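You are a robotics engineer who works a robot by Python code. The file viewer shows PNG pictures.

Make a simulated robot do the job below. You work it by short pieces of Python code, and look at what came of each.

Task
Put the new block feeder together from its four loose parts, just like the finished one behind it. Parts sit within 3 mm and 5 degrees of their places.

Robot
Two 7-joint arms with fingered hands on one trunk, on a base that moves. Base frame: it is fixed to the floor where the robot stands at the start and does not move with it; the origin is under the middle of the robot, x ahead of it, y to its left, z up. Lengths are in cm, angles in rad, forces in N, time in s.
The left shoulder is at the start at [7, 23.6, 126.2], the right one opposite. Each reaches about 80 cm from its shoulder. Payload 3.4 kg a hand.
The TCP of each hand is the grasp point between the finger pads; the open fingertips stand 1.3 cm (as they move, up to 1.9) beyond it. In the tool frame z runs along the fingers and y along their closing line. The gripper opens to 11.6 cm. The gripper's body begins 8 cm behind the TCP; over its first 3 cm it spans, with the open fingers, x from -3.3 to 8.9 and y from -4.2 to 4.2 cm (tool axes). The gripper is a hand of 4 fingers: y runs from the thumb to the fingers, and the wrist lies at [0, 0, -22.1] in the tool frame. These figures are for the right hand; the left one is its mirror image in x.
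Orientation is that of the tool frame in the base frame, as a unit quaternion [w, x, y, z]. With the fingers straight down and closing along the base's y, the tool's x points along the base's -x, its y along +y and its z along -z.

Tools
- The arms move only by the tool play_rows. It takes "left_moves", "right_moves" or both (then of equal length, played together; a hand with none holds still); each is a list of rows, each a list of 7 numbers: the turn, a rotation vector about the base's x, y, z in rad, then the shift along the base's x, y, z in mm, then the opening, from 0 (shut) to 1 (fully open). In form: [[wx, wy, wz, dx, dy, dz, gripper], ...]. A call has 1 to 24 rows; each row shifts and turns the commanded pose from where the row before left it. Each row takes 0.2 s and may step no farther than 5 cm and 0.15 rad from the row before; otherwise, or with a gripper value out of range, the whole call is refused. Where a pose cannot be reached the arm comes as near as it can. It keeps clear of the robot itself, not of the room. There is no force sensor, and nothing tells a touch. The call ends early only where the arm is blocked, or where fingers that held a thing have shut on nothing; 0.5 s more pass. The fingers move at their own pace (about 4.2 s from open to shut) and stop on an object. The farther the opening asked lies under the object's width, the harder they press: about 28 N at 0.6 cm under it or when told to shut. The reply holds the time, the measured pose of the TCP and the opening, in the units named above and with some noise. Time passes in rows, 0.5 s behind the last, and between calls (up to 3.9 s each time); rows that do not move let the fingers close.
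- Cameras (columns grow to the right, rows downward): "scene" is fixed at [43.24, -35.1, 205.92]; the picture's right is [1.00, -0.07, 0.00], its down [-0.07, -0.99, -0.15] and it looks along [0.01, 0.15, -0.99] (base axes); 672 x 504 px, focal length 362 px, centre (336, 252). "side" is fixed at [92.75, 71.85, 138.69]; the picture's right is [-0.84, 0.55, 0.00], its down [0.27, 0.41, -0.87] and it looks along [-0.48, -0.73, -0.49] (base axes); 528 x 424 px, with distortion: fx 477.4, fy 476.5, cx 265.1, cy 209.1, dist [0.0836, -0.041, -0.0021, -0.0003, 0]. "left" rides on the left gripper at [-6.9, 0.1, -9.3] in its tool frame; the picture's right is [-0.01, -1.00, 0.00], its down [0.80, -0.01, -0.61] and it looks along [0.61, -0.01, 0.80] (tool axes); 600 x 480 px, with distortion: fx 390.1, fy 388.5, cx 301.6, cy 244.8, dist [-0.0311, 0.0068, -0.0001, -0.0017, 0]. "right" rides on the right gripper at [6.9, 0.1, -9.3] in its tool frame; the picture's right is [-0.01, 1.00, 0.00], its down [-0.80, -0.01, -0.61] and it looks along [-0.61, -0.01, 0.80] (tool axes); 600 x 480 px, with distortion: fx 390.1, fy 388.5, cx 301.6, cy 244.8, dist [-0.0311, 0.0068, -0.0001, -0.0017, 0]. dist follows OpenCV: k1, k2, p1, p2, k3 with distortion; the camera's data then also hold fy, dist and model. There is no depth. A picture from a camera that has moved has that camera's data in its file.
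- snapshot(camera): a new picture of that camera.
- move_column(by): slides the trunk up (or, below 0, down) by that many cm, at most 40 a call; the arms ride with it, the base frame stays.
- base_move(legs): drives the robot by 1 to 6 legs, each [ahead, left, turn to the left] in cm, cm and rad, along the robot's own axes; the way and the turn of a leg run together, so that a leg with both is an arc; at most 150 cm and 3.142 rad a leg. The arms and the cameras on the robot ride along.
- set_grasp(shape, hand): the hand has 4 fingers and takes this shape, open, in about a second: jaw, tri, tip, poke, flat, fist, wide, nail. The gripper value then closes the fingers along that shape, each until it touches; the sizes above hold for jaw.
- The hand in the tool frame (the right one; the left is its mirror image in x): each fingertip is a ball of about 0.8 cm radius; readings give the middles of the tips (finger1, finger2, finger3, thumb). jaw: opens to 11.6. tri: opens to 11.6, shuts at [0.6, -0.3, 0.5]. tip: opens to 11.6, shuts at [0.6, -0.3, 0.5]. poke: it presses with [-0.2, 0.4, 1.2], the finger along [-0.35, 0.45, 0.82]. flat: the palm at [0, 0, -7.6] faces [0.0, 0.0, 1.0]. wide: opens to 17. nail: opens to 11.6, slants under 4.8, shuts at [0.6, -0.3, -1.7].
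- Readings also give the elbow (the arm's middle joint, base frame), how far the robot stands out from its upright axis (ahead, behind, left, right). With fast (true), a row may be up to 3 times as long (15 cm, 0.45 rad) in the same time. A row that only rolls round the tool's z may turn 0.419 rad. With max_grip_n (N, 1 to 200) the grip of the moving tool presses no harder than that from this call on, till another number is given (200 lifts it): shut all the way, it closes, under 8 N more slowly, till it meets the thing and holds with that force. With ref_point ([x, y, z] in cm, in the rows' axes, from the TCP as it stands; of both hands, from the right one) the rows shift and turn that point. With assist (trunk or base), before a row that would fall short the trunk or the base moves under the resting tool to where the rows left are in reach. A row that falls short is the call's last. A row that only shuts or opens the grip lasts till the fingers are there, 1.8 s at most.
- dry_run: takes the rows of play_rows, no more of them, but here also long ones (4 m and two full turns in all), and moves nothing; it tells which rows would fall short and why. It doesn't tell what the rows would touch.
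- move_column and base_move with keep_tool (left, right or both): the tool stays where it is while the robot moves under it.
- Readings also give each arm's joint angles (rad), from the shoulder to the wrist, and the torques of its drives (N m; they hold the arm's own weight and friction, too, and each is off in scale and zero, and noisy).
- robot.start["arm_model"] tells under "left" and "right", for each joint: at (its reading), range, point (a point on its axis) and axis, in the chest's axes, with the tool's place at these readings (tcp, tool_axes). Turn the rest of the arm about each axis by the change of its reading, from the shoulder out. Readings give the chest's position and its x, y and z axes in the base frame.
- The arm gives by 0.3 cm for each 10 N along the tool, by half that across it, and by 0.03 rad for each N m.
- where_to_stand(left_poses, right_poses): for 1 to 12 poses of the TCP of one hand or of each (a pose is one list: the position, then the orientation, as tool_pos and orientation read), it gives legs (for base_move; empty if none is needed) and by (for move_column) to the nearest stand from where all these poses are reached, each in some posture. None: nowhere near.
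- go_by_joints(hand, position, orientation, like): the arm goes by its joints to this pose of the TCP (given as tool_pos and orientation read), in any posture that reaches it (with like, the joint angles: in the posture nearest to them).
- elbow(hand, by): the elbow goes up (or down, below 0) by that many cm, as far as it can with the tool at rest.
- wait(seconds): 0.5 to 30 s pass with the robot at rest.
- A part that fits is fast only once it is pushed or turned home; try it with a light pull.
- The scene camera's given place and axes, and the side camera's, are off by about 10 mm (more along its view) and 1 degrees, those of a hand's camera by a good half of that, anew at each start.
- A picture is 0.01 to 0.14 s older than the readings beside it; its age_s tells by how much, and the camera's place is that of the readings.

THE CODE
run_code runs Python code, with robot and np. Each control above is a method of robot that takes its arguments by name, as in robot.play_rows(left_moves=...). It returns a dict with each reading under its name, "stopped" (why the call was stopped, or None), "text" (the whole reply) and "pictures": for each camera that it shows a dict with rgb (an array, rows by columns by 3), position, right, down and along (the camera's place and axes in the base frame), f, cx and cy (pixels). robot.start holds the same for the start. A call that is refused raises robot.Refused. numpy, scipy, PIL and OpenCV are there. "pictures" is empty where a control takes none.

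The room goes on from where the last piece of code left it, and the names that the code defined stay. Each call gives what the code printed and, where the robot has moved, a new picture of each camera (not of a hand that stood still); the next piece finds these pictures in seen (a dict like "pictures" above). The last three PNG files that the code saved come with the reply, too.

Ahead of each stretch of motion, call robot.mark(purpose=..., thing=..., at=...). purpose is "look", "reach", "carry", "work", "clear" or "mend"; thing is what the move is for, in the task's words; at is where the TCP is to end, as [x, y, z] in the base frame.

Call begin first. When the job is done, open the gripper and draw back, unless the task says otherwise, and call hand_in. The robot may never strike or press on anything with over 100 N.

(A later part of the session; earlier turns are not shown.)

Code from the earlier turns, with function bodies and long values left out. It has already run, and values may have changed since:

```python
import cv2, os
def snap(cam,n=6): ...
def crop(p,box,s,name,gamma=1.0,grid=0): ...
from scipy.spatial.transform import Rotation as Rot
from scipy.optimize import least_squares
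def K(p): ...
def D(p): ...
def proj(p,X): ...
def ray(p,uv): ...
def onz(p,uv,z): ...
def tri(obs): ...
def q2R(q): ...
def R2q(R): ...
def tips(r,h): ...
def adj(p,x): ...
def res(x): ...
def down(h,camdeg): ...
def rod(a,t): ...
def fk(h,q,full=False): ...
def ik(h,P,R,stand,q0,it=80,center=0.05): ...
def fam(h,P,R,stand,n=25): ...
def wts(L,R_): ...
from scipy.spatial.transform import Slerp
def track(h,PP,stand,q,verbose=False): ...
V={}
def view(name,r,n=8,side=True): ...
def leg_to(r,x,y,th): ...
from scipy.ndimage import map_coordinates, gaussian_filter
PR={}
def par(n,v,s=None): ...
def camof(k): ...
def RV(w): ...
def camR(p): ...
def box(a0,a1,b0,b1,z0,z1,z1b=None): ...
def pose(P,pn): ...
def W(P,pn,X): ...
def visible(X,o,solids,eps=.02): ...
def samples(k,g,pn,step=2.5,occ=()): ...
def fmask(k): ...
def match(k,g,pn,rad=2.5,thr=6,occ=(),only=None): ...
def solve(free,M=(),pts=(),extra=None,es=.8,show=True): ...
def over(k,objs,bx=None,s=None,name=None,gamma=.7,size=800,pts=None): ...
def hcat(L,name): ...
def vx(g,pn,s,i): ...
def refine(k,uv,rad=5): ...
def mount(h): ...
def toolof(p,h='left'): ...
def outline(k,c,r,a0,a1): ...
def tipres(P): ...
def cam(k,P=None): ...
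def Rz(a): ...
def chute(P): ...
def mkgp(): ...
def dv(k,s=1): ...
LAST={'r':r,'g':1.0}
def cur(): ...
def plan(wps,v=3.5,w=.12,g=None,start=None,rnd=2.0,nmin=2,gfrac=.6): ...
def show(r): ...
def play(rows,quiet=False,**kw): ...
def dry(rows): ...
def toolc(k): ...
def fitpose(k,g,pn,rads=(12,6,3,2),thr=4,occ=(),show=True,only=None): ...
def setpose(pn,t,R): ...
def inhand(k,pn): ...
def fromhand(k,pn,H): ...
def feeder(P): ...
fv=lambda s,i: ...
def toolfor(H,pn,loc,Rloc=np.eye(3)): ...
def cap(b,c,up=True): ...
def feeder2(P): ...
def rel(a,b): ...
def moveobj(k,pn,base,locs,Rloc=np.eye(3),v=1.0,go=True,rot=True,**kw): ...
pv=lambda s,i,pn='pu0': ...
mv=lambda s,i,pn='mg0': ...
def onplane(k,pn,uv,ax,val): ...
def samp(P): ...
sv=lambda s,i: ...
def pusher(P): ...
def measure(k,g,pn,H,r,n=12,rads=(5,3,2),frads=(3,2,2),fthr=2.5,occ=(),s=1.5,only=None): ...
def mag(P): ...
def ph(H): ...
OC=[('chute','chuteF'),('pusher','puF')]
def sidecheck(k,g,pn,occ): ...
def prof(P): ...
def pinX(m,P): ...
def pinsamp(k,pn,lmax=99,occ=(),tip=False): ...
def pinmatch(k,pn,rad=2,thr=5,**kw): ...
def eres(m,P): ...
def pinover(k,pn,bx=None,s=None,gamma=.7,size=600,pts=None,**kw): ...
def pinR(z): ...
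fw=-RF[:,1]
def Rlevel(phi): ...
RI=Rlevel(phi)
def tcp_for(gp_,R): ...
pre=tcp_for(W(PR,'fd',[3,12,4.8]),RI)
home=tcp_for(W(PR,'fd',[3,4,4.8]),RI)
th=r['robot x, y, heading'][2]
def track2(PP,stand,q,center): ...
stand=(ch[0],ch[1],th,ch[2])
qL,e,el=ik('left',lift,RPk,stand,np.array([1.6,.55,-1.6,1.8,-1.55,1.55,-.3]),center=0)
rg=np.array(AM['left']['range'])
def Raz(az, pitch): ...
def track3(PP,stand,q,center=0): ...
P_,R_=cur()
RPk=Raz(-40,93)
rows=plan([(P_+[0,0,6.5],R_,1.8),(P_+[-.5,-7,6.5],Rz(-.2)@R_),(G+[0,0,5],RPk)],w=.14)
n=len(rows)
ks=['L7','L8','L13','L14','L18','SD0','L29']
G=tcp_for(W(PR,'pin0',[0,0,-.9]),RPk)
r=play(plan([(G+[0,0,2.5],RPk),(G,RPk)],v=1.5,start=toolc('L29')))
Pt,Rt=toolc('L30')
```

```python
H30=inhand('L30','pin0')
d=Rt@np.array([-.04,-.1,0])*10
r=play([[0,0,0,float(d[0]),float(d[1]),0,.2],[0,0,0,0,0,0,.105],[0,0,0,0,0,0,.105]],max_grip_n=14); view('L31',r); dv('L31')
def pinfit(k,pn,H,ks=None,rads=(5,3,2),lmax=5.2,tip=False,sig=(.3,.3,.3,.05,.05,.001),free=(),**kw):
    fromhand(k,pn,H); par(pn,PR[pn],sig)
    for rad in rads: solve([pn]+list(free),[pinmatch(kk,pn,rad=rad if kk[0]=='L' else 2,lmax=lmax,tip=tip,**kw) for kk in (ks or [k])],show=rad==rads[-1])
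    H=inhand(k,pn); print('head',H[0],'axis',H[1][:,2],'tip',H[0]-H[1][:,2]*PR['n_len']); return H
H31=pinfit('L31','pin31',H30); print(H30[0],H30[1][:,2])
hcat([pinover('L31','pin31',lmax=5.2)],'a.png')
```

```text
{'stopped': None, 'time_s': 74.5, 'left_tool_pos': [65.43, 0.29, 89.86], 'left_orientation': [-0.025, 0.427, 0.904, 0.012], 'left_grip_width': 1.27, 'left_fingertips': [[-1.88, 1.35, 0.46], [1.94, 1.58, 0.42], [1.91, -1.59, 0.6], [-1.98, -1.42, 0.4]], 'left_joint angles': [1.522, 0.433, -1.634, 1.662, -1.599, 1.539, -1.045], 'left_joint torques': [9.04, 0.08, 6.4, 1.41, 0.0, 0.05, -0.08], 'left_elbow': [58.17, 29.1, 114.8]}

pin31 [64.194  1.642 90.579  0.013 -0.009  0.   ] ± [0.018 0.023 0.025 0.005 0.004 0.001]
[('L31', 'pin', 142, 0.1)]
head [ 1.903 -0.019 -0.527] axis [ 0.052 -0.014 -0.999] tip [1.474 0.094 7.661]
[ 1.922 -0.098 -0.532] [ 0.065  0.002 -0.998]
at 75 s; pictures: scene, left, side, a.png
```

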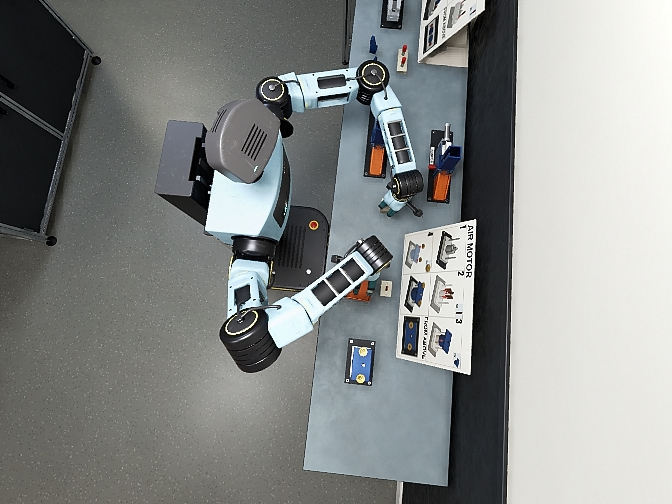

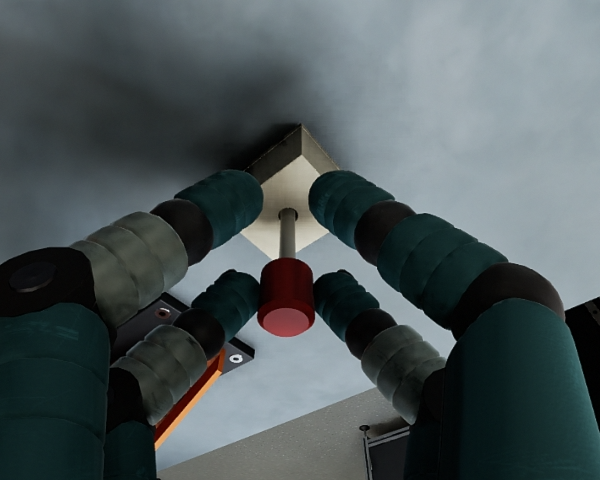

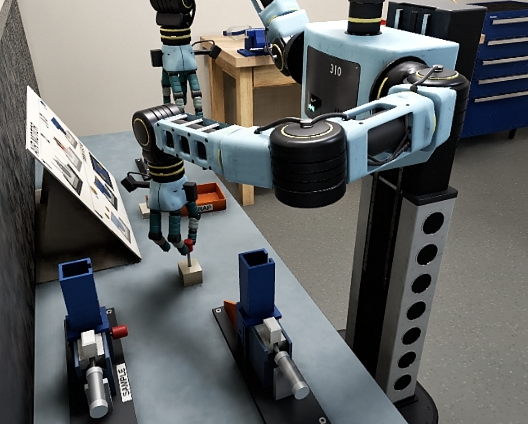

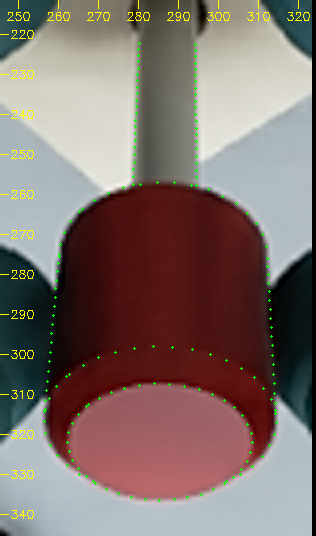

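```python
r=play([[0,0,0,0,0,0,.06]],max_grip_n=16); view('L32',r); dv('L32'); H32=pinfit('L32','pin32',H31)
if abs(H32[0][0]-1.9)<.25:
    P_,R_=cur()
    robot.mark(purpose='carry',thing='red-headed pin of the block feeder',at=tcp_for(W(PR,'fd',[3,4.1,4.8]),Raz(0,3)).tolist())
    r=play(plan([(P_+[0,.05,3.2],R_,1.8),(P_+[0,.05,7],R_)],v=1.6,start=(P_,R_))); view('L33',r); dv('L33'); V['SD33']=V['L33']['side']
    H33=pinfit('L33','pin33',H32,lmax=7.5)
    hcat([pinover('L33','pin33',tip=True,size=800),pinover('SD33','pin33',tip=True,size=800)],'a.png')
```

```text
{'stopped': None, 'time_s': 75.8, 'left_tool_pos': [65.44, 0.29, 89.83], 'left_orientation': [-0.025, 0.427, 0.904, 0.012], 'left_grip_width': 1.14, 'left_fingertips': [[-1.89, 0.61, 0.15], [1.9, 1.49, 0.49], [1.95, -1.35, 0.46], [-1.9, -0.96, 0.34]], 'left_joint angles': [1.52, 0.433, -1.634, 1.662, -1.599, 1.539, -1.045], 'left_joint torques': [9.36, 0.65, 6.6, 1.45, -0.03, 0.07, -0.06], 'left_elbow': [58.17, 29.1, 114.8]}

pin32 [64.214  1.663 90.583  0.009 -0.009  0.   ] ± [0.019 0.025 0.026 0.005 0.004 0.001]
[('L32', 'pin', 128, 0.11)]
head [ 1.903  0.004 -0.564] axis [ 0.054 -0.011 -0.998] tip [1.456 0.096 7.623]
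{'stopped': None, 'time_s': 78.0, 'left_tool_pos': [65.27, 0.25, 96.91], 'left_orientation': [-0.025, 0.427, 0.904, 0.012], 'left_grip_width': 1.42, 'left_fingertips': [[-1.86, 1.06, 0.21], [1.9, 1.49, 0.49], [1.95, -1.35, 0.46], [-1.88, -1.29, 0.3]], 'left_joint angles': [1.625, 0.436, -1.545, 1.667, -1.492, 1.662, -1.042], 'left_joint torques': [9.53, 0.55, 6.33, 0.97, 0.02, 0.18, -0.02], 'left_elbow': [58.14, 28.95, 117.52]}

pin33 [64.184  1.751 97.67   0.005 -0.007  0.002] ± [0.019 0.025 0.027 0.005 0.004 0.001]
[('L33', 'pin', 149, 0.12)]
head [ 1.898  0.011 -0.595] axis [ 0.056 -0.008 -0.998] tip [1.437 0.074 7.592]
at 79 s; pictures: scene, left, side, a.png
```

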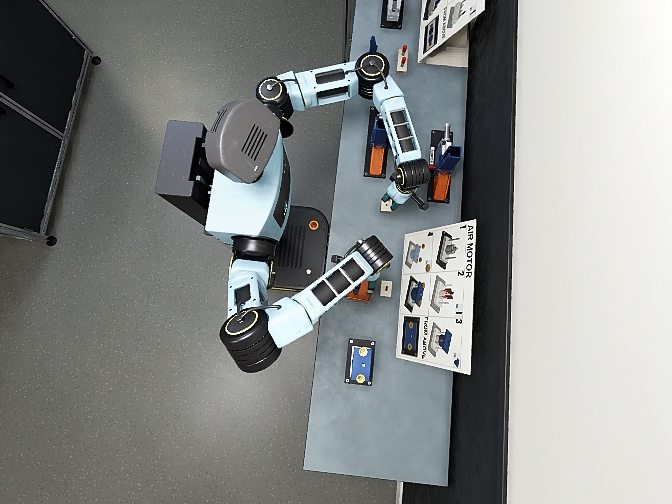

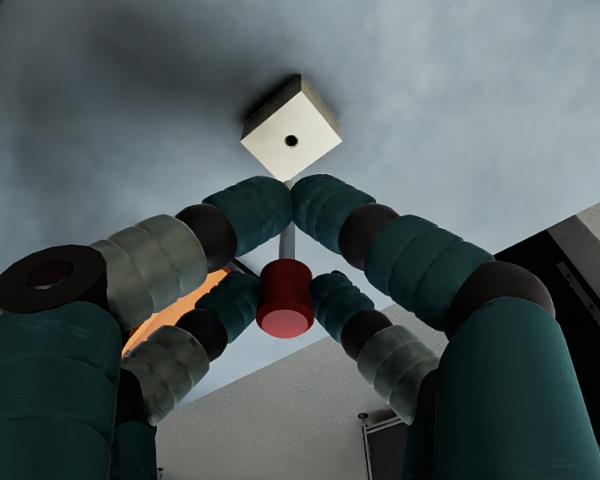

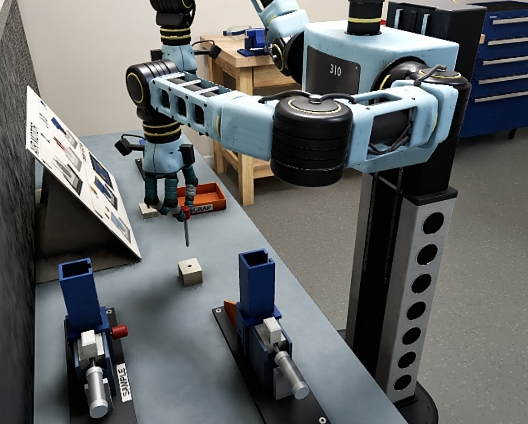

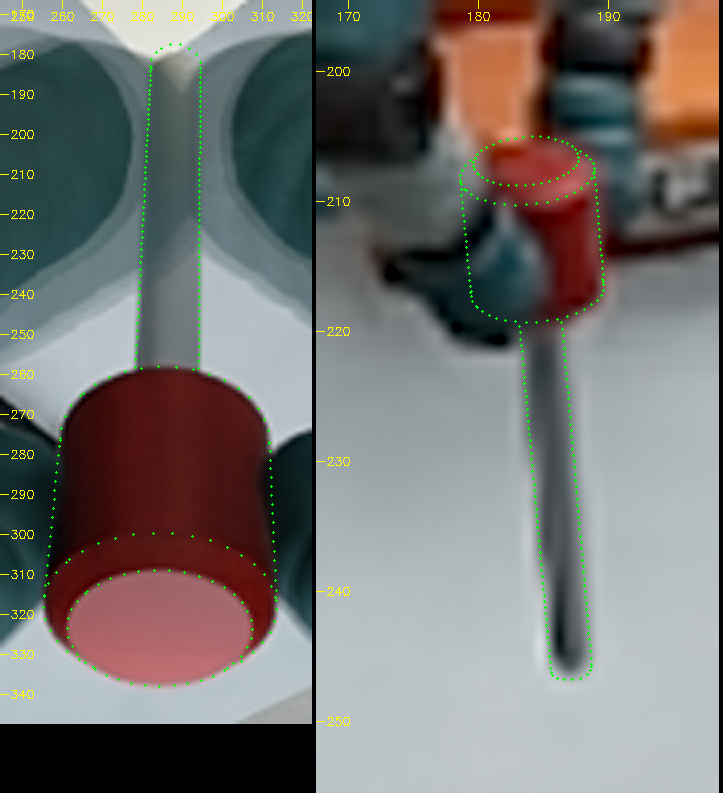

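```python
view('L34',r,12); dv('L34'); V['SD34']=V['L34']['side']; PR['n_len']=7.95
H34=pinfit('L34','pin34',H33,ks=['L34','SD34'],lmax=9,tip=True,rads=(3,2),free=['n_len','d_L34'])
hcat([pinover('L34','pin34',tip=True,bx=(265,165,315,275),s=7),pinover('SD34','pin34',tip=True,size=800)],'a.png')
P_,R_=cur(); qn=np.array(r['left_joint angles'])
def Rfin(roll): return RV(fw*np.radians(roll))@Raz(0,3)
def mkpath(P_,R_,sh,az1,roll,b=13.0):
    RI=Rfin(roll); e_=tcp_for(W(PR,'fd',[3,b,5.0]),RI)+sh; h_=tcp_for(W(PR,'fd',[3,4,4.8]),RI)+sh
    def rl(R,a): return RV(R[:,2]*np.radians(a))@R
    return [(P_*.68+e_*.32+[0,0,1.5],rl(Raz(az1,48),roll*.3)),(P_*.35+e_*.65+[0,0,1.5],rl(Raz(az1*.7,17),roll*.7)),(e_,RI),(h_,RI)]
for back,left in[(22,0),(24,-4),(26,0)]:
  for az1 in[-55,-68]:
    for roll in[-20,0,20]:
        wp=mkpath(P_,R_,Rz(th)@[back,-left,0],az1,roll)
        print(back,left,az1,roll,*track3([(P_,R_)]+wp,stand,qn,center=.02))
        rows=plan(wp,w=.14); print('    ',len(rows),robot.dry_run(left_moves=rows[:24])['text'].split('\n')[0][:120])
```

```text
n_len=7.965±0.054
pin34 [64.156  1.784 97.629 -0.001 -0.01   0.002] ± [0.024 0.043 0.032 0.003 0.003 0.001]
d_L34 [ 0.002  0.004  0.027  0.    -0.    -0.   ] ± [0.041 0.035 0.035 0.001 0.001 0.001]
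[('L34', 'pin', 107, 0.12), ('SD34', 'pin', 188, 0.17)]
head [ 1.92   0.013 -0.573] axis [ 0.063 -0.007 -0.998] tip [1.421 0.068 7.376]
22 0 -55 -20 3.92 0.03 0.01 [-0.563  0.21   0.127  2.14  -2.577  0.073 -1.541] [-0.205  0.099  0.134  1.878 -2.359  0.21  -1.876]
     21 left hand would fall short: row 11 (row 11: the arm can't take that pose from this posture; short by 0.5 cm and 0.035 ra
22 0 -55 0 6.19 0.03 0.01 [-0.558  0.153  0.118  2.154 -2.666  0.094 -1.854] [-0.203  0.05   0.133  1.892 -2.461  0.219 -2.171]
     20 left hand would fall short: row 11 (row 11: the arm can't take that pose from this posture; short by 1.5 cm and 0.105 ra
22 0 -55 20 6.26 0.03 0.03 [-0.554  0.106  0.103  2.155 -2.754  0.092 -2.164] [-0.205  0.025  0.117  1.892 -2.572  0.199 -2.439]
     21 left hand would fall short: row 11 (row 11: the arm can't take that pose from this posture; short by 0.5 cm and 0.035 ra
22 0 -68 -20 28.25 0.03 0.02 [-0.581  0.607 -0.047  2.14  -1.27  -0.322 -2.596] [-0.086  0.834 -0.427  1.878 -1.067 -0.498 -2.542]
     23 every row is in reach
22 0 -68 0 13.21 0.03 0.01 [-0.459  0.978 -0.327  2.154 -1.202 -0.695 -2.771] [ 0.09   0.976 -0.693  1.892 -1.015 -0.68  -2.79 ]
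     22 every row is in reach
22 0 -68 20 6.9 0.03 0.06 [-0.127  1.186 -0.753  2.155 -1.121 -0.953 -2.972] [ 0.555  1.105 -1.278  1.892 -0.932 -0.923 -2.972]
     23 every row is in reach
24 -4 -55 -20 65.11 0.03 0.05 [ 1.746  1.305 -2.536  2.041  2.018  1.096 -2.972] [ 2.153  1.259 -2.536  1.925  1.974  0.622 -2.972]
     21 left hand would fall short: row 11 (row 11: the arm can't take that pose from this posture; short by 0.6 cm and 0.035 ra
24 -4 -55 0 0.45 0.27 0.0 [ 0.67   1.385 -1.575  2.067 -1.075 -1.024 -2.39 ] [ 0.763  1.182 -1.476  1.788 -0.974 -0.84  -2.421]
     20 left hand would fall short: row 11 (row 11: the arm can't take that pose from this posture; short by 1.5 cm and 0.087 ra
24 -4 -55 20 0.07 0.22 0.01 [ 0.759  1.357 -1.675  2.073 -1.043 -1.073 -2.766] [ 0.868  1.16  -1.606  1.794 -0.931 -0.906 -2.777]
     21 every row is in reach
24 -4 -68 -20 66.69 0.03 0.3 [ 0.618  1.406 -1.511  2.077  2.084  0.99  -2.972] [ 2.152  1.259 -2.536  1.924  1.973  0.622 -2.972]
     23 every row is in reach
24 -4 -68 0 29.68 0.03 0.03 [-0.509  0.884 -0.126  2.067 -1.242 -0.486 -2.726] [ 0.059  0.967 -0.567  1.788 -1.071 -0.537 -2.71 ]
     22 every row is in reach
24 -4 -68 20 17.96 0.03 0.09 [-0.361  1.11  -0.393  2.073 -1.176 -0.735 -2.972] [ 0.275  1.068 -0.876  1.794 -1.02  -0.699 -2.971]
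     23 every row is in reach
26 0 -55 -20 0.02 0.3 0.01 [-0.402  0.175  0.12   2.036 -2.508  0.141 -1.646] [-0.057  0.089  0.126  1.736 -2.355  0.221 -1.907]
     21 every row is in reach
26 0 -55 0 0.0 0.14 0.01 [-0.401  0.145  0.103  2.05  -2.717  0.148 -1.821] [-0.057  0.054  0.121  1.75  -2.487  0.221 -2.159]
     20 every row is in reach
26 0 -55 20 0.05 0.03 0.02 [-0.399  0.1    0.091  2.051 -2.806  0.143 -2.127] [-0.059  0.027  0.109  1.751 -2.596  0.201 -2.429]
     21 every row is in reach
26 0 -68 -20 1.38 0.03 0.01 [-0.374  0.754 -0.205  2.036 -1.147 -0.434 -2.589] [ 0.127  0.83  -0.574  1.736 -1.028 -0.495 -2.511]
     23 every row is in reach
26 0 -68 0 2.45 0.03 0.01 [-0.197  1.01  -0.505  2.05  -1.096 -0.708 -2.785] [ 0.307  0.94  -0.844  1.75  -0.97  -0.657 -2.765]
     22 every row is in reach
26 0 -68 20 2.07 0.03 0.04 [ 0.196  1.169 -0.993  2.051 -1.025 -0.941 -2.972] [ 0.705  1.026 -1.364  1.751 -0.886 -0.87  -2.951]
     23 every row is in reach
at 79 s; pictures: scene, side, a.png
```

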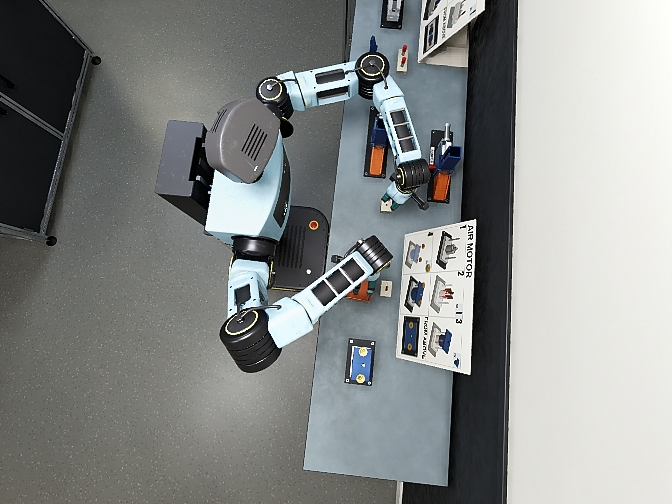

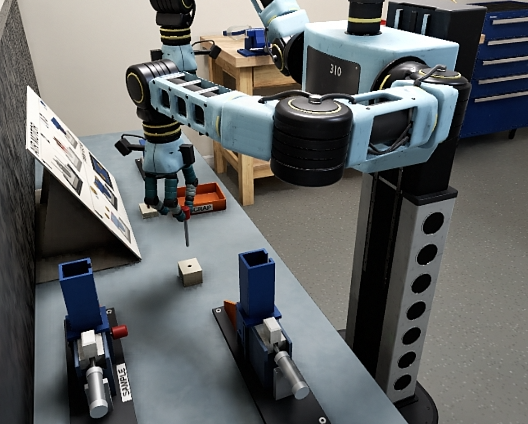

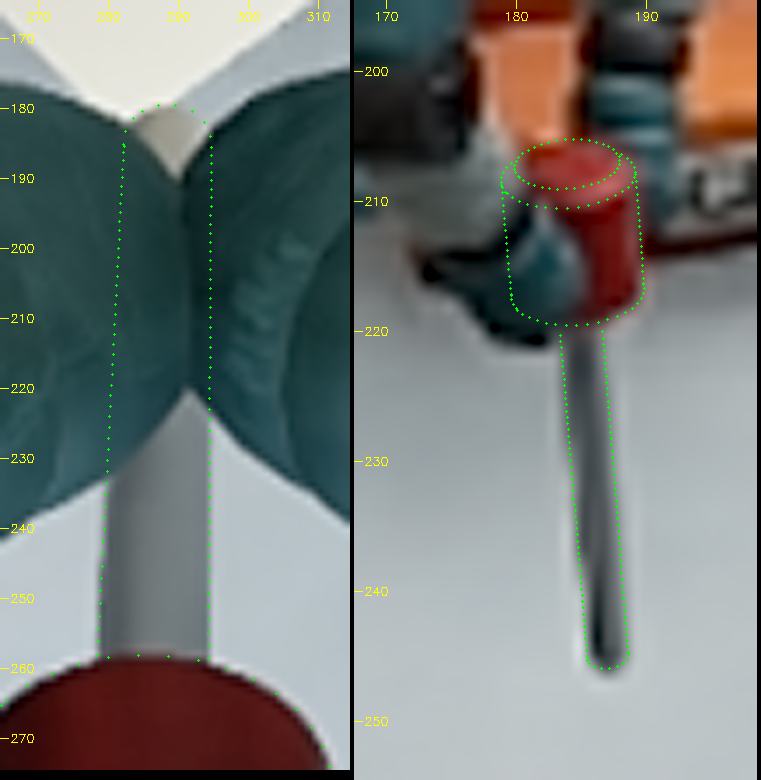

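```python
r=robot.base_move(legs=[[-26,0,0]]); LAST['r']=r; show(r); print(r['robot x, y, heading'],r['chest position'])
view('L35',r); dv('L35'); H35=pinfit('L35','pin35',H34,lmax=9,tip=True,rads=(3,2))
P_,R_=cur(); qn=np.array(r['left_joint angles']); c_=r['chest position']; stand=(c_[0],c_[1],r['robot x, y, heading'][2],c_[2])
for az1 in[-60,-68,-76]:
    for roll in[-15,0]:
        wp=mkpath(P_,R_,np.zeros(3),az1,roll)
        print(az1,roll,*track3([(P_,R_)]+wp,stand,qn,center=.02))
        rows=plan(wp,w=.14); print('    ',len(rows),robot.dry_run(left_moves=rows[:24])['text'].split('\n')[0][:120])
```

```text
{'stopped': None, 'time_s': 89.1, 'left_tool_pos': [39.65, 4.94, 96.84], 'left_orientation': [-0.025, 0.426, 0.904, 0.012], 'left_grip_width': 1.31, 'left_fingertips': [[-1.89, 0.87, 0.13], [1.87, 1.65, 0.53], [1.95, -1.35, 0.46], [-1.84, -1.33, 0.36]], 'left_joint angles': [1.625, 0.436, -1.545, 1.667, -1.492, 1.662, -1.042], 'left_joint torques': [9.66, 1.55, 6.66, 1.29, -0.02, 0.1, -0.04], 'left_elbow': [32.39, 33.79, 117.67]}
[-6.01, 7.24, -0.179] [-5.38, 7.16, 116.16]

pin35 [38.391  6.439 97.578 -0.005 -0.     0.003] ± [0.021 0.027 0.028 0.003 0.003 0.001]
[('L35', 'pin', 97, 0.16)]
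head [ 1.882  0.021 -0.589] axis [ 0.059  0.004 -0.998] tip [ 1.414 -0.01   7.361]
-60 -15 0.3 0.03 0.02 [-0.331  0.887 -0.311  2.041 -1.147 -0.561 -2.572] [ 0.167  0.878 -0.646  1.742 -1.019 -0.549 -2.552]
     21 every row is in reach
-60 0 0.25 0.03 0.01 [-0.18   1.044 -0.538  2.05  -1.096 -0.739 -2.754] [ 0.305  0.951 -0.848  1.751 -0.974 -0.664 -2.751]
     21 every row is in reach
-68 -15 2.59 0.03 0.01 [-0.358  0.828 -0.258  2.041 -1.149 -0.509 -2.618] [ 0.152  0.865 -0.623  1.742 -1.02  -0.536 -2.567]
     22 every row is in reach
-68 0 3.14 0.03 0.0 [-0.221  1.006 -0.481  2.05  -1.104 -0.703 -2.781] [ 0.288  0.942 -0.823  1.751 -0.976 -0.654 -2.762]
     22 every row is in reach
-76 -15 2.81 0.03 0.02 [-0.374  0.782 -0.223  2.041 -1.146 -0.47  -2.656] [ 0.142  0.856 -0.607  1.742 -1.02  -0.527 -2.578]
     24 every row is in reach
-76 0 3.49 0.03 0.04 [-0.248  0.976 -0.442  2.05  -1.109 -0.676 -2.802] [ 0.276  0.936 -0.807  1.751 -0.978 -0.647 -2.77 ]
     24 every row is in reach
at 89 s; pictures: scene, right, left, side
```

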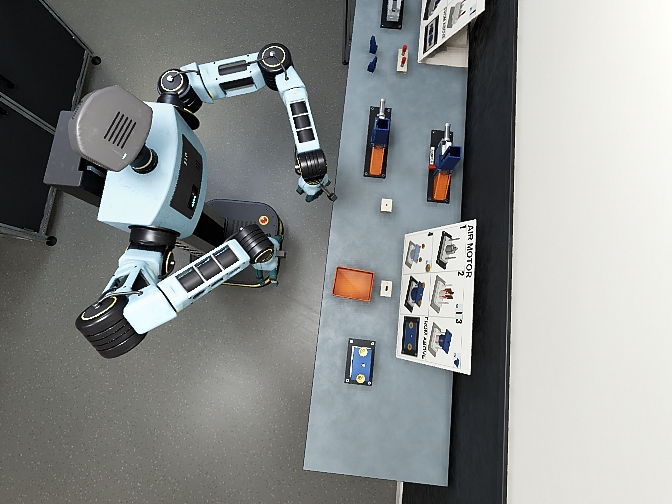

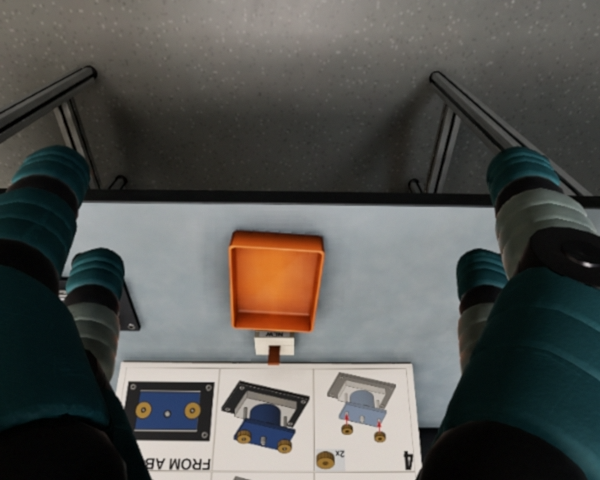

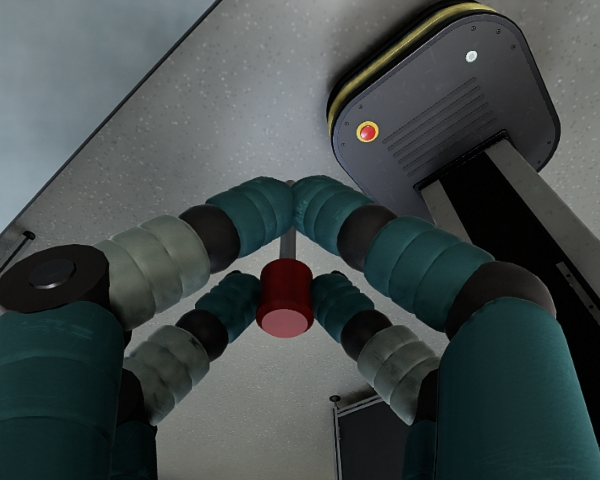

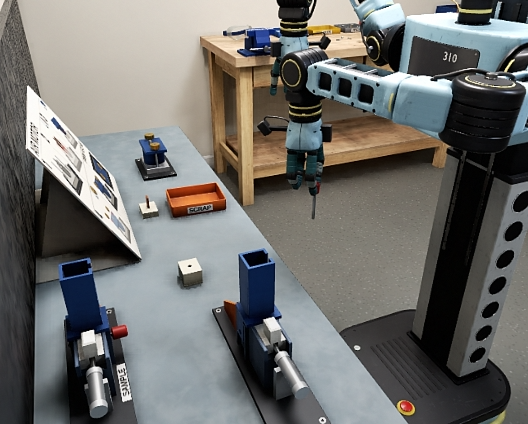

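```python
wp=mkpath(P_,R_,np.array([0,0,.6]),-62,-10,b=13.5)[:3]
rows=plan(wp,w=.12); print(len(rows),robot.dry_run(left_moves=rows)['text'])
r=play(rows); view('L36',r,12); dv('L36',2); V['SD36']=V['L36']['side']
H36=pinfit('L36','pin36',H35,lmax=9,tip=True,rads=(4,3,2))
ALL=[('feeder','fd'),('mag','mgF')]+OC
hcat([over('L36',ALL,bx=(190,40,390,220),s=4,gamma=.55),pinover('L36','pin36',tip=True,size=700),pinover('SD36','pin36',tip=True,size=500)],'a.png')
```

```text
22 every row is in reach
left fingertips at the last pose, as now bent (base frame): [[50.1, 27.9, 91.3], [50.4, 28.1, 87.4], [49.9, 25.4, 87.9], [50.0, 26.7, 91.5]]
{'stopped': None, 'time_s': 95.7, 'left_tool_pos': [49.87, 27.22, 89.46], 'left_orientation': [0.678, 0.008, 0.725, -0.125], 'left_grip_width': 1.44, 'left_fingertips': [[-1.89, 0.87, 0.13], [1.86, 1.54, 0.53], [1.95, -1.35, 0.46], [-1.84, -1.33, 0.36]], 'left_joint angles': [-0.38, 0.82, -0.232, 2.08, -1.108, -0.51, -2.765], 'left_joint torques': [2.47, 4.75, 4.61, 5.57, -0.62, -0.18, -0.03], 'left_elbow': [4.31, 49.32, 97.27]}

pin36 [49.077 26.971 87.694 -0.283 -1.489  0.869] ± [0.026 0.011 0.032 0.003 0.004 0.001]
[('L36', 'pin', 119, 0.24)]
head [ 1.832  0.03  -0.581] axis [-0.003 -0.006 -1.   ] tip [1.857 0.079 7.383]
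at 96 s; pictures: scene, left, side, a.png
```

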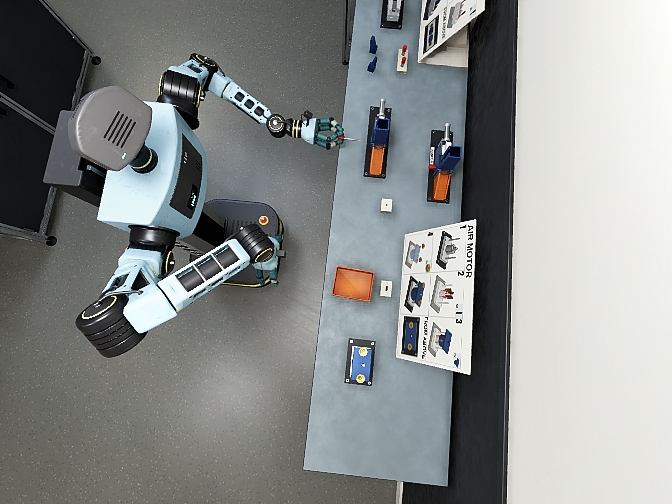

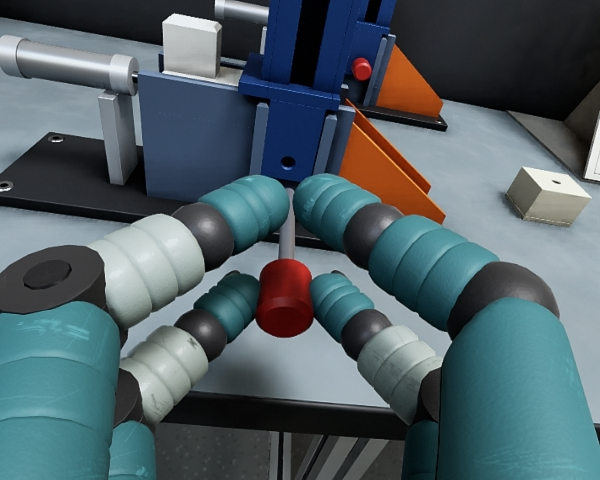

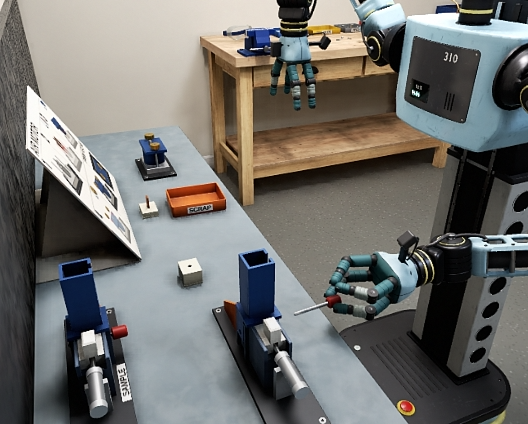

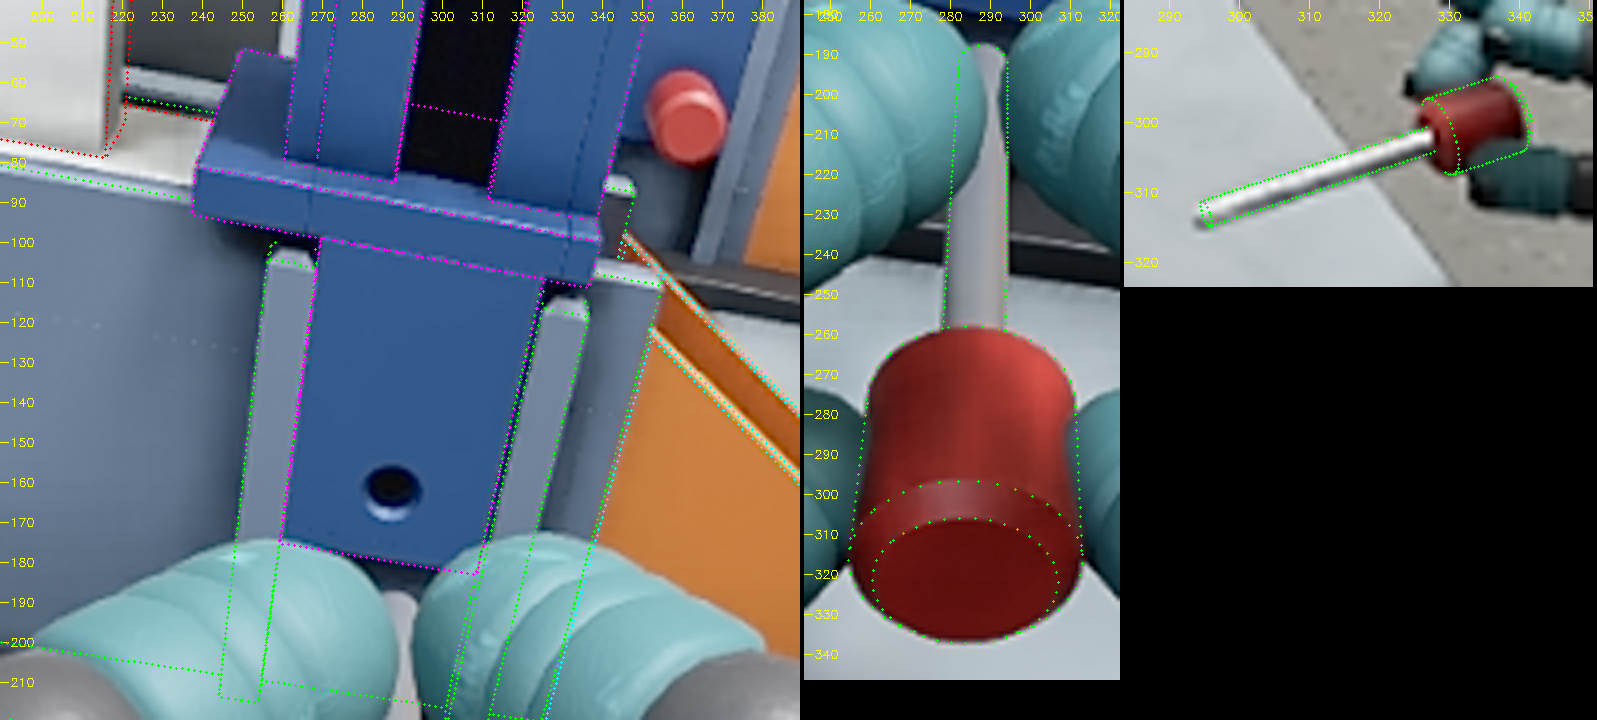

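```python
def fmask(k):
    p=V[k]
    if 'fm' not in p:
        a=p['f32']; m=((a[...,1]>1.3*a[...,0]+4)&(a[...,1]>.8*a[...,2])).astype(np.uint8)
        m=cv2.morphologyEx(m,cv2.MORPH_OPEN,np.ones((3,3),np.uint8)); p['fm']=cv2.dilate(m,np.ones((5,5),np.uint8))>0
    return p['fm']
def cut(m,f):
    ok=f(m['uv']); return {a:(b[ok] if isinstance(b,np.ndarray) else b) for a,b in m.items()}
def abovefingers(uv): return uv[:,1]<168+np.clip(np.abs(uv[:,0]-290)-50,0,120)*.3
def pinmeasure(k,pn,H,r=None,lmax=9,tip=True,side=True):
    ks='SD'+k[1:]
    if r is not None: view(k,r,10)
    V[ks]=V[k]['side']; dv(k,2)
    for rad in(3,2):
        M=[cut(match(k,g,p,rad=rad,thr=4,occ=[o for o in ALL if o!=(g,p)]),abovefingers) for g,p in ALL[:2]]; solve(['d_'+k],M,show=rad==2)
    H=pinfit(k,pn,H,ks=[k,ks] if side else [k],lmax=lmax,tip=tip,rads=(4,3,2),occ=ALL[:2])
    tF,RF=pose(PR,'fd'); t,R=pose(PR,pn); print('FEEDER frame: head',RF.T@(t-tF),'axis',RF.T@R[:,2],'tip',RF.T@(t-R[:,2]*PR['n_len']-tF))
    return H
V['L36'].pop('fm'); H36=pinmeasure('L36','pin36',H36)
# hole rim
im=V['L36']['f32']; pts=[]
for a in np.arange(0,6.28,.3):
    s=np.arange(5.7,10,.1); u=287.5+s*np.cos(a); v=162.7+s*np.sin(a)*.93
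    pr=np.stack([map_coordinates(im[...,c],[v,u],order=1) for c in range(3)],1); d=np.linalg.norm(pr-pr[-1],axis=1); i=np.where(d>.5*d.max())[0][-1]
    pts.append(onplane('L36','fd',(u[i],v[i]),1,2.72)[[0,2]])
pts=np.array(pts); c=least_squares(lambda x:np.linalg.norm(pts-x[:2],axis=1)-x[2],[3,4.8,.4],loss='soft_l1',f_scale=.02); print('hole',c.x,c.fun.std())
p2=snap('left',4); print(np.abs(p2['f32']-V['L36']['f32'])[180:200,283:293].mean())
```

```text
d_L36 [-0.053 -0.037  0.157  0.003  0.     0.005] ± [0.027 0.026 0.019 0.001 0.001 0.001]
[('L36', 'feeder', 358, 0.19), ('L36', 'mag', 291, 0.31)]

pin36 [49.236 26.998 87.659 -0.288 -1.473  0.862] ± [0.014 0.007 0.018 0.003 0.005 0.001]
[('L36', 'pin', 132, 0.36), ('SD36', 'pin', 187, 0.4)]
head [ 1.805  0.033 -0.599] axis [-0.021 -0.007 -1.   ] tip [1.973 0.09  7.364]
FEEDER frame: head [ 3.04  14.361  5.714] axis [0.008 0.998 0.07 ] tip [2.974 6.416 5.158]
hole [3.04  4.889 0.403] 0.015277700043802377
3.2984722222222227
at 96 s; pictures: none, as the robot has not moved
```

```python
HOLE=np.array([3.03,2.72,4.87])
def pintarget(k,pn,tiploc,gain=1.0,axis=(0,1,0)):
    Pt,Rt=toolc(k); t,R=pose(PR,pn); tip=t-R[:,2]*PR['n_len']; tF,RF=pose(PR,'fd')
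    Q=RV(np.cross(R[:,2],RF@np.array(axis,float))*gain); return W(PR,'fd',tiploc)+Q@(Pt-tip),Q@Rt
w=pintarget('L36','pin36',HOLE+[0,.6,0],.85); rows=plan([w],v=1.0,w=.03,start=toolc('L36'))
print(robot.dry_run(left_moves=rows+[[0,0,0,float(fw[0]*65),float(fw[1]*65),0,.06]])['text'])
r=play(rows); H37=pinmeasure('L37','pin37',H36,r)
ring=lambda rr,b=2.72:W(PR,'fd',[[HOLE[0]+rr*np.cos(a),b,HOLE[2]+rr*np.sin(a)] for a in np.arange(0,6.28,.3)])
hcat([pinover('L37','pin37',tip=True,bx=(255,150,320,270),s=7,pts=ring(.4)),pinover('SD37','pin37',tip=True,bx=(265,295,335,335),s=12,pts=ring(.4))],'a.png')
```

```text
every row is in reach
left fingertips at the last pose, as now bent (base frame): [[59.3, 26.3, 90.6], [59.9, 26.5, 86.7], [59.4, 23.7, 87.2], [59.3, 25.0, 90.8]]
{'stopped': None, 'time_s': 97.6, 'left_tool_pos': [52.74, 26.7, 88.7], 'left_orientation': [0.698, 0.005, 0.705, -0.126], 'left_grip_width': 1.15, 'left_fingertips': [[-1.95, 0.38, 0.03], [1.94, 1.42, 0.53], [1.95, -1.35, 0.46], [-1.85, -0.69, 0.08]], 'left_joint angles': [-0.251, 0.714, -0.276, 1.932, -1.281, -0.449, -2.655], 'left_joint torques': [3.3, 5.48, 4.41, 6.05, -0.42, -0.34, -0.1], 'left_elbow': [5.74, 46.73, 94.83]}

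d_L37 [-0.023 -0.075 -0.002 -0.001 -0.001 -0.003] ± [0.024 0.023 0.016 0.001 0.001 0.001]
[('L37', 'feeder', 291, 0.26), ('L37', 'mag', 277, 0.52)]

pin37 [52.199 26.413 86.889 -0.276 -1.516  0.879] ± [0.016 0.008 0.018 0.003 0.005 0.001]
[('L37', 'pin', 115, 0.28), ('SD37', 'pin', 152, 0.25)]
head [ 1.789 -0.002 -0.611] axis [-0.031 -0.012 -0.999] tip [2.036 0.091 7.349]
FEEDER frame: head [ 3.011 11.341  4.944] axis [-0.005  1.     0.03 ] tip [3.049 3.38  4.709]
at 98 s; pictures: scene, left, side, a.png
```

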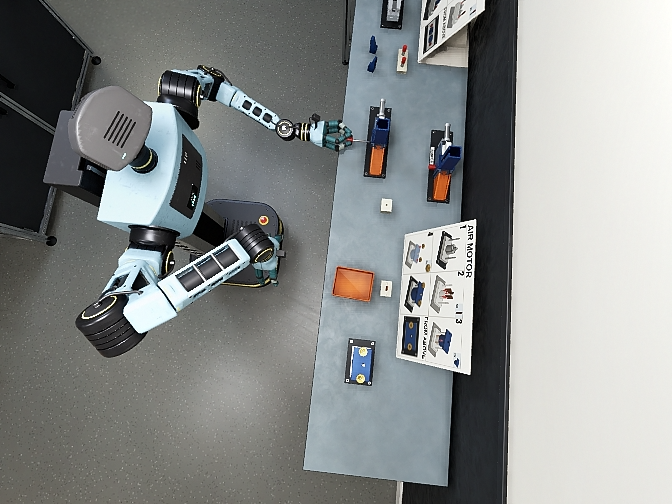

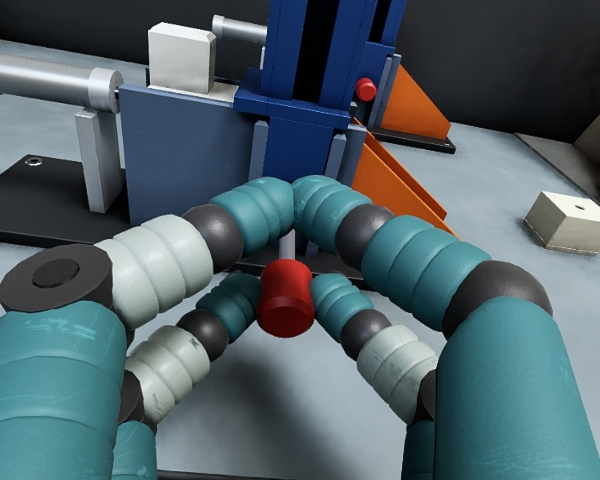

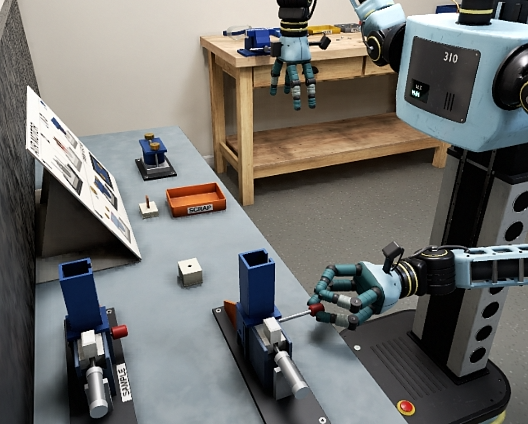

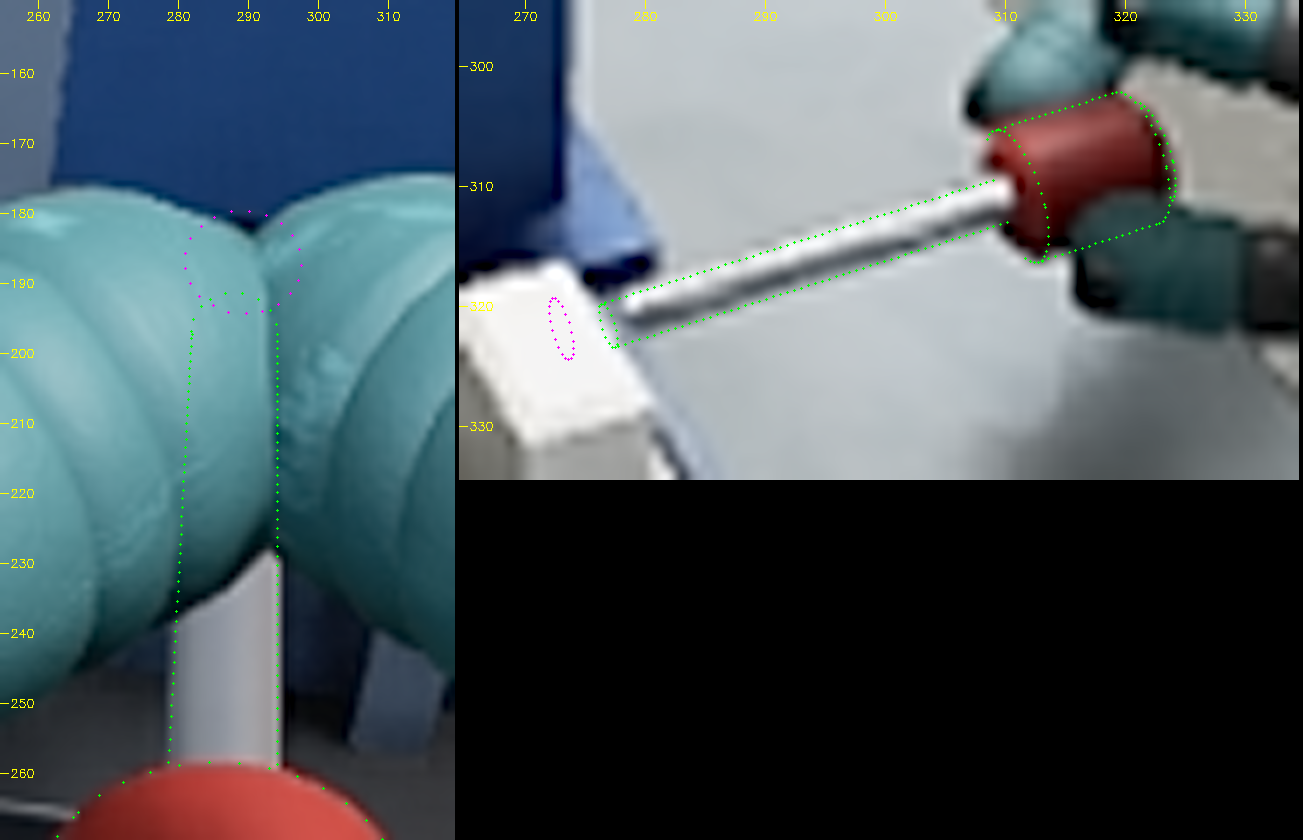

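```python
for k in['L34','L35','L36','L37']:
    V[k].pop('fm',None); print(k); pinfit(k,'tmpp',H36 if k>'L35' else H34,lmax=2.3,rads=(3,2,2))
print('L36 hand only with tip'); Hh=pinfit('L36','tmpp',H36,lmax=9,tip=True,rads=(4,2,2))
# local check of the side camera on the assembly
for ks in['SD36','SD37']:
    par('d_'+ks,np.zeros(6),[.2,.2,.2,.001,.001,.002])
    M=[match(ks,g,p,rad=1.5,thr=6,occ=[o for o in ALL if o!=(g,p)]) for g,p in ALL]; solve(['d_'+ks],M)
im=V['SD37']['f32'].mean(2)
for b in[4,5,6,7,8]:
    u,v=proj(cam('SD37'),W(PR,'fd',[HOLE[0],b,HOLE[2]]))[0]; s=np.arange(-4,4.1,.5); print(b,round(u,1),round(v,1),map_coordinates(im,[v+s*.95,u+s*.3],order=1).round(0))
```

```text
L34

tmpp [64.168  1.768 97.644  0.005 -0.006  0.002] ± [0.019 0.025 0.026 0.006 0.006 0.001]
[('L34', 'pin', 84, 0.11)]

tmpp [64.17   1.766 97.646  0.004 -0.006  0.002] ± [0.019 0.025 0.027 0.006 0.006 0.001]
[('L34', 'pin', 84, 0.11)]
head [ 1.899  0.012 -0.591] axis [ 0.056 -0.007 -0.998] tip [1.457 0.067 7.362]
L35

tmpp [38.385  6.447 97.568 -0.     0.002  0.003] ± [0.019 0.025 0.027 0.006 0.006 0.001]
[('L35', 'pin', 83, 0.11)]

tmpp [38.385  6.447 97.568 -0.     0.002  0.003] ± [0.019 0.025 0.027 0.006 0.006 0.001]
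[('L35', 'pin', 83, 0.11)]
head [ 1.891  0.022 -0.58 ] axis [ 0.054  0.002 -0.999] tip [1.46  0.003 7.373]
L36

tmpp [49.259 26.987 87.626 -0.284 -1.486  0.862] ± [0.025 0.011 0.03  0.009 0.006 0.001]
[('L36', 'pin', 88, 0.16)]

tmpp [49.262 26.986 87.623 -0.284 -1.486  0.862] ± [0.025 0.011 0.03  0.009 0.006 0.001]
[('L36', 'pin', 86, 0.15)]
head [ 1.84   0.032 -0.569] axis [-0.008 -0.01  -1.   ] tip [1.905 0.109 7.395]
L37

tmpp [52.215 26.407 86.87  -0.276 -1.524  0.879] ± [0.027 0.011 0.029 0.01  0.006 0.001]
[('L37', 'pin', 85, 0.15)]

tmpp [52.215 26.406 86.87  -0.276 -1.524  0.879] ± [0.027 0.011 0.029 0.01  0.006 0.001]
[('L37', 'pin', 86, 0.15)]
head [ 1.809 -0.002 -0.594] axis [-0.023 -0.012 -1.   ] tip [1.993 0.09  7.368]
L36 hand only with tip

tmpp [49.251 26.993 87.635 -0.29  -1.49   0.862] ± [0.025 0.01  0.03  0.003 0.004 0.001]
[('L36', 'pin', 132, 0.23)]

tmpp [49.251 26.993 87.635 -0.29  -1.49   0.862] ± [0.025 0.01  0.03  0.003 0.004 0.001]
[('L36', 'pin', 132, 0.22)]
head [ 1.828  0.035 -0.582] axis [-0.004 -0.006 -1.   ] tip [1.862 0.079 7.383]

d_SD36 [-0.01  -0.007 -0.013 -0.     0.    -0.   ] ± [0.064 0.069 0.121 0.001 0.001 0.001]
[('SD36', 'feeder', 190, 0.15), ('SD36', 'mag', 116, 0.19), ('SD36', 'chute', 5, 0.06), ('SD36', 'pusher', 83, 0.18)]

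d_SD37 [-0.012 -0.007 -0.014 -0.     0.    -0.   ] ± [0.064 0.069 0.122 0.001 0.001 0.001]
[('SD37', 'feeder', 185, 0.14), ('SD37', 'mag', 117, 0.19), ('SD37', 'chute', 5, 0.06), ('SD37', 'pusher', 83, 0.18)]
4 280.5 319.7 [ 24.  11.   8.  33.  72. 136. 206. 209. 151. 100.  65.  52.  84. 118. 146. 167. 165.]
5 286.3 318.0 [171. 171. 170. 169. 176. 199. 215. 187. 153. 122.  92.  85.  85. 128. 171. 177. 174.]
6 292.1 316.4 [169. 168. 165. 162. 183. 213. 223. 221. 166. 101.  80.  85. 118. 162. 184. 182. 180.]
7 297.8 314.7 [173. 171. 168. 180. 197. 214. 228. 203. 144.  98.  76.  78. 125. 167. 179. 185. 183.]
8 303.5 313.1 [172. 171. 169. 165. 177. 214. 227. 189. 150. 118.  89. 109. 141. 166. 185. 184. 182.]
at 98 s; pictures: none, as the robot has not moved
```

```python
pinfit('L37','tmpp',H37,lmax=2.3,rads=(2,)); PR['pin37']=.35*PR['pin37']+.65*PR['tmpp']
robot.mark(purpose='work',thing='red-headed pin of the block feeder',at=pintarget('L37','pin37',[3.03,5.0-PR['n_len'],4.87])[0].tolist())
w1=pintarget('L37','pin37',HOLE+[0,.35,.02]); w2=pintarget('L37','pin37',HOLE+[0,-1.0,.02]); st_=toolc('L37')
rows=plan([w1],v=1,start=st_,rnd=.5,nmin=1)+plan([w2],v=.4,start=w1,rnd=1.5); print(np.array(rows))
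r=play(rows); H38=pinmeasure('L38','pin38',H37,r,lmax=6,tip=False)
hcat([pinover('L38','pin38',lmax=6,bx=(245,200,330,345),s=5),pinover('SD38','pin38',tip=True,bx=(260,295,330,335),s=12,pts=ring(.4))],'a.png')
```

```text
tmpp [52.216 26.405 86.868 -0.274 -1.525  0.879] ± [0.028 0.012 0.03  0.01  0.006 0.001]
[('L37', 'pin', 83, 0.15)]
head [ 1.81  -0.003 -0.593] axis [-0.023 -0.013 -1.   ] tip [1.993 0.097 7.369]
[[-0.004 -0.024 -0.006  2.515 -0.276 -0.268  0.06 ]
 [-0.    -0.    -0.     1.292 -0.242 -0.     0.06 ]
 [ 0.     0.     0.     3.426 -0.641  0.     0.06 ]
 [ 0.     0.     0.     3.833 -0.718  0.     0.06 ]
 [ 0.     0.     0.     3.426 -0.641  0.     0.06 ]
 [ 0.     0.     0.     1.292 -0.242  0.     0.06 ]]
{'stopped': None, 'time_s': 99.5, 'left_tool_pos': [54.38, 26.36, 88.86], 'left_orientation': [0.707, 0.007, 0.695, -0.132], 'left_grip_width': 1.43, 'left_fingertips': [[-1.87, 0.72, 0.05], [1.93, 1.49, 0.52], [1.95, -1.35, 0.46], [-1.92, -1.05, 0.22]], 'left_joint angles': [-0.19, 0.682, -0.291, 1.864, -1.375, -0.419, -2.569], 'left_joint torques': [3.42, 5.03, 4.24, 6.48, -0.42, -0.51, -0.08], 'left_elbow': [6.62, 45.6, 94.12]}

d_L38 [ 0.012 -0.06   0.141  0.003  0.001  0.004] ± [0.02  0.02  0.014 0.001 0.001 0.001]
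[('L38', 'feeder', 309, 0.27), ('L38', 'mag', 318, 0.4)]

pin38 [53.8   26.135 86.933 -0.291 -1.522  0.866] ± [0.016 0.007 0.017 0.002 0.005 0.001]
[('L38', 'pin', 150, 0.21), ('SD38', 'pin', 117, 0.3)]
head [ 1.764 -0.008 -0.585] axis [-0.057 -0.019 -0.998] tip [2.216 0.142 7.366]
FEEDER frame: head [3.032 9.716 4.988] axis [0.004 1.    0.022] tip [2.999 1.753 4.817]
at 100 s; pictures: scene, left, side, a.png
```

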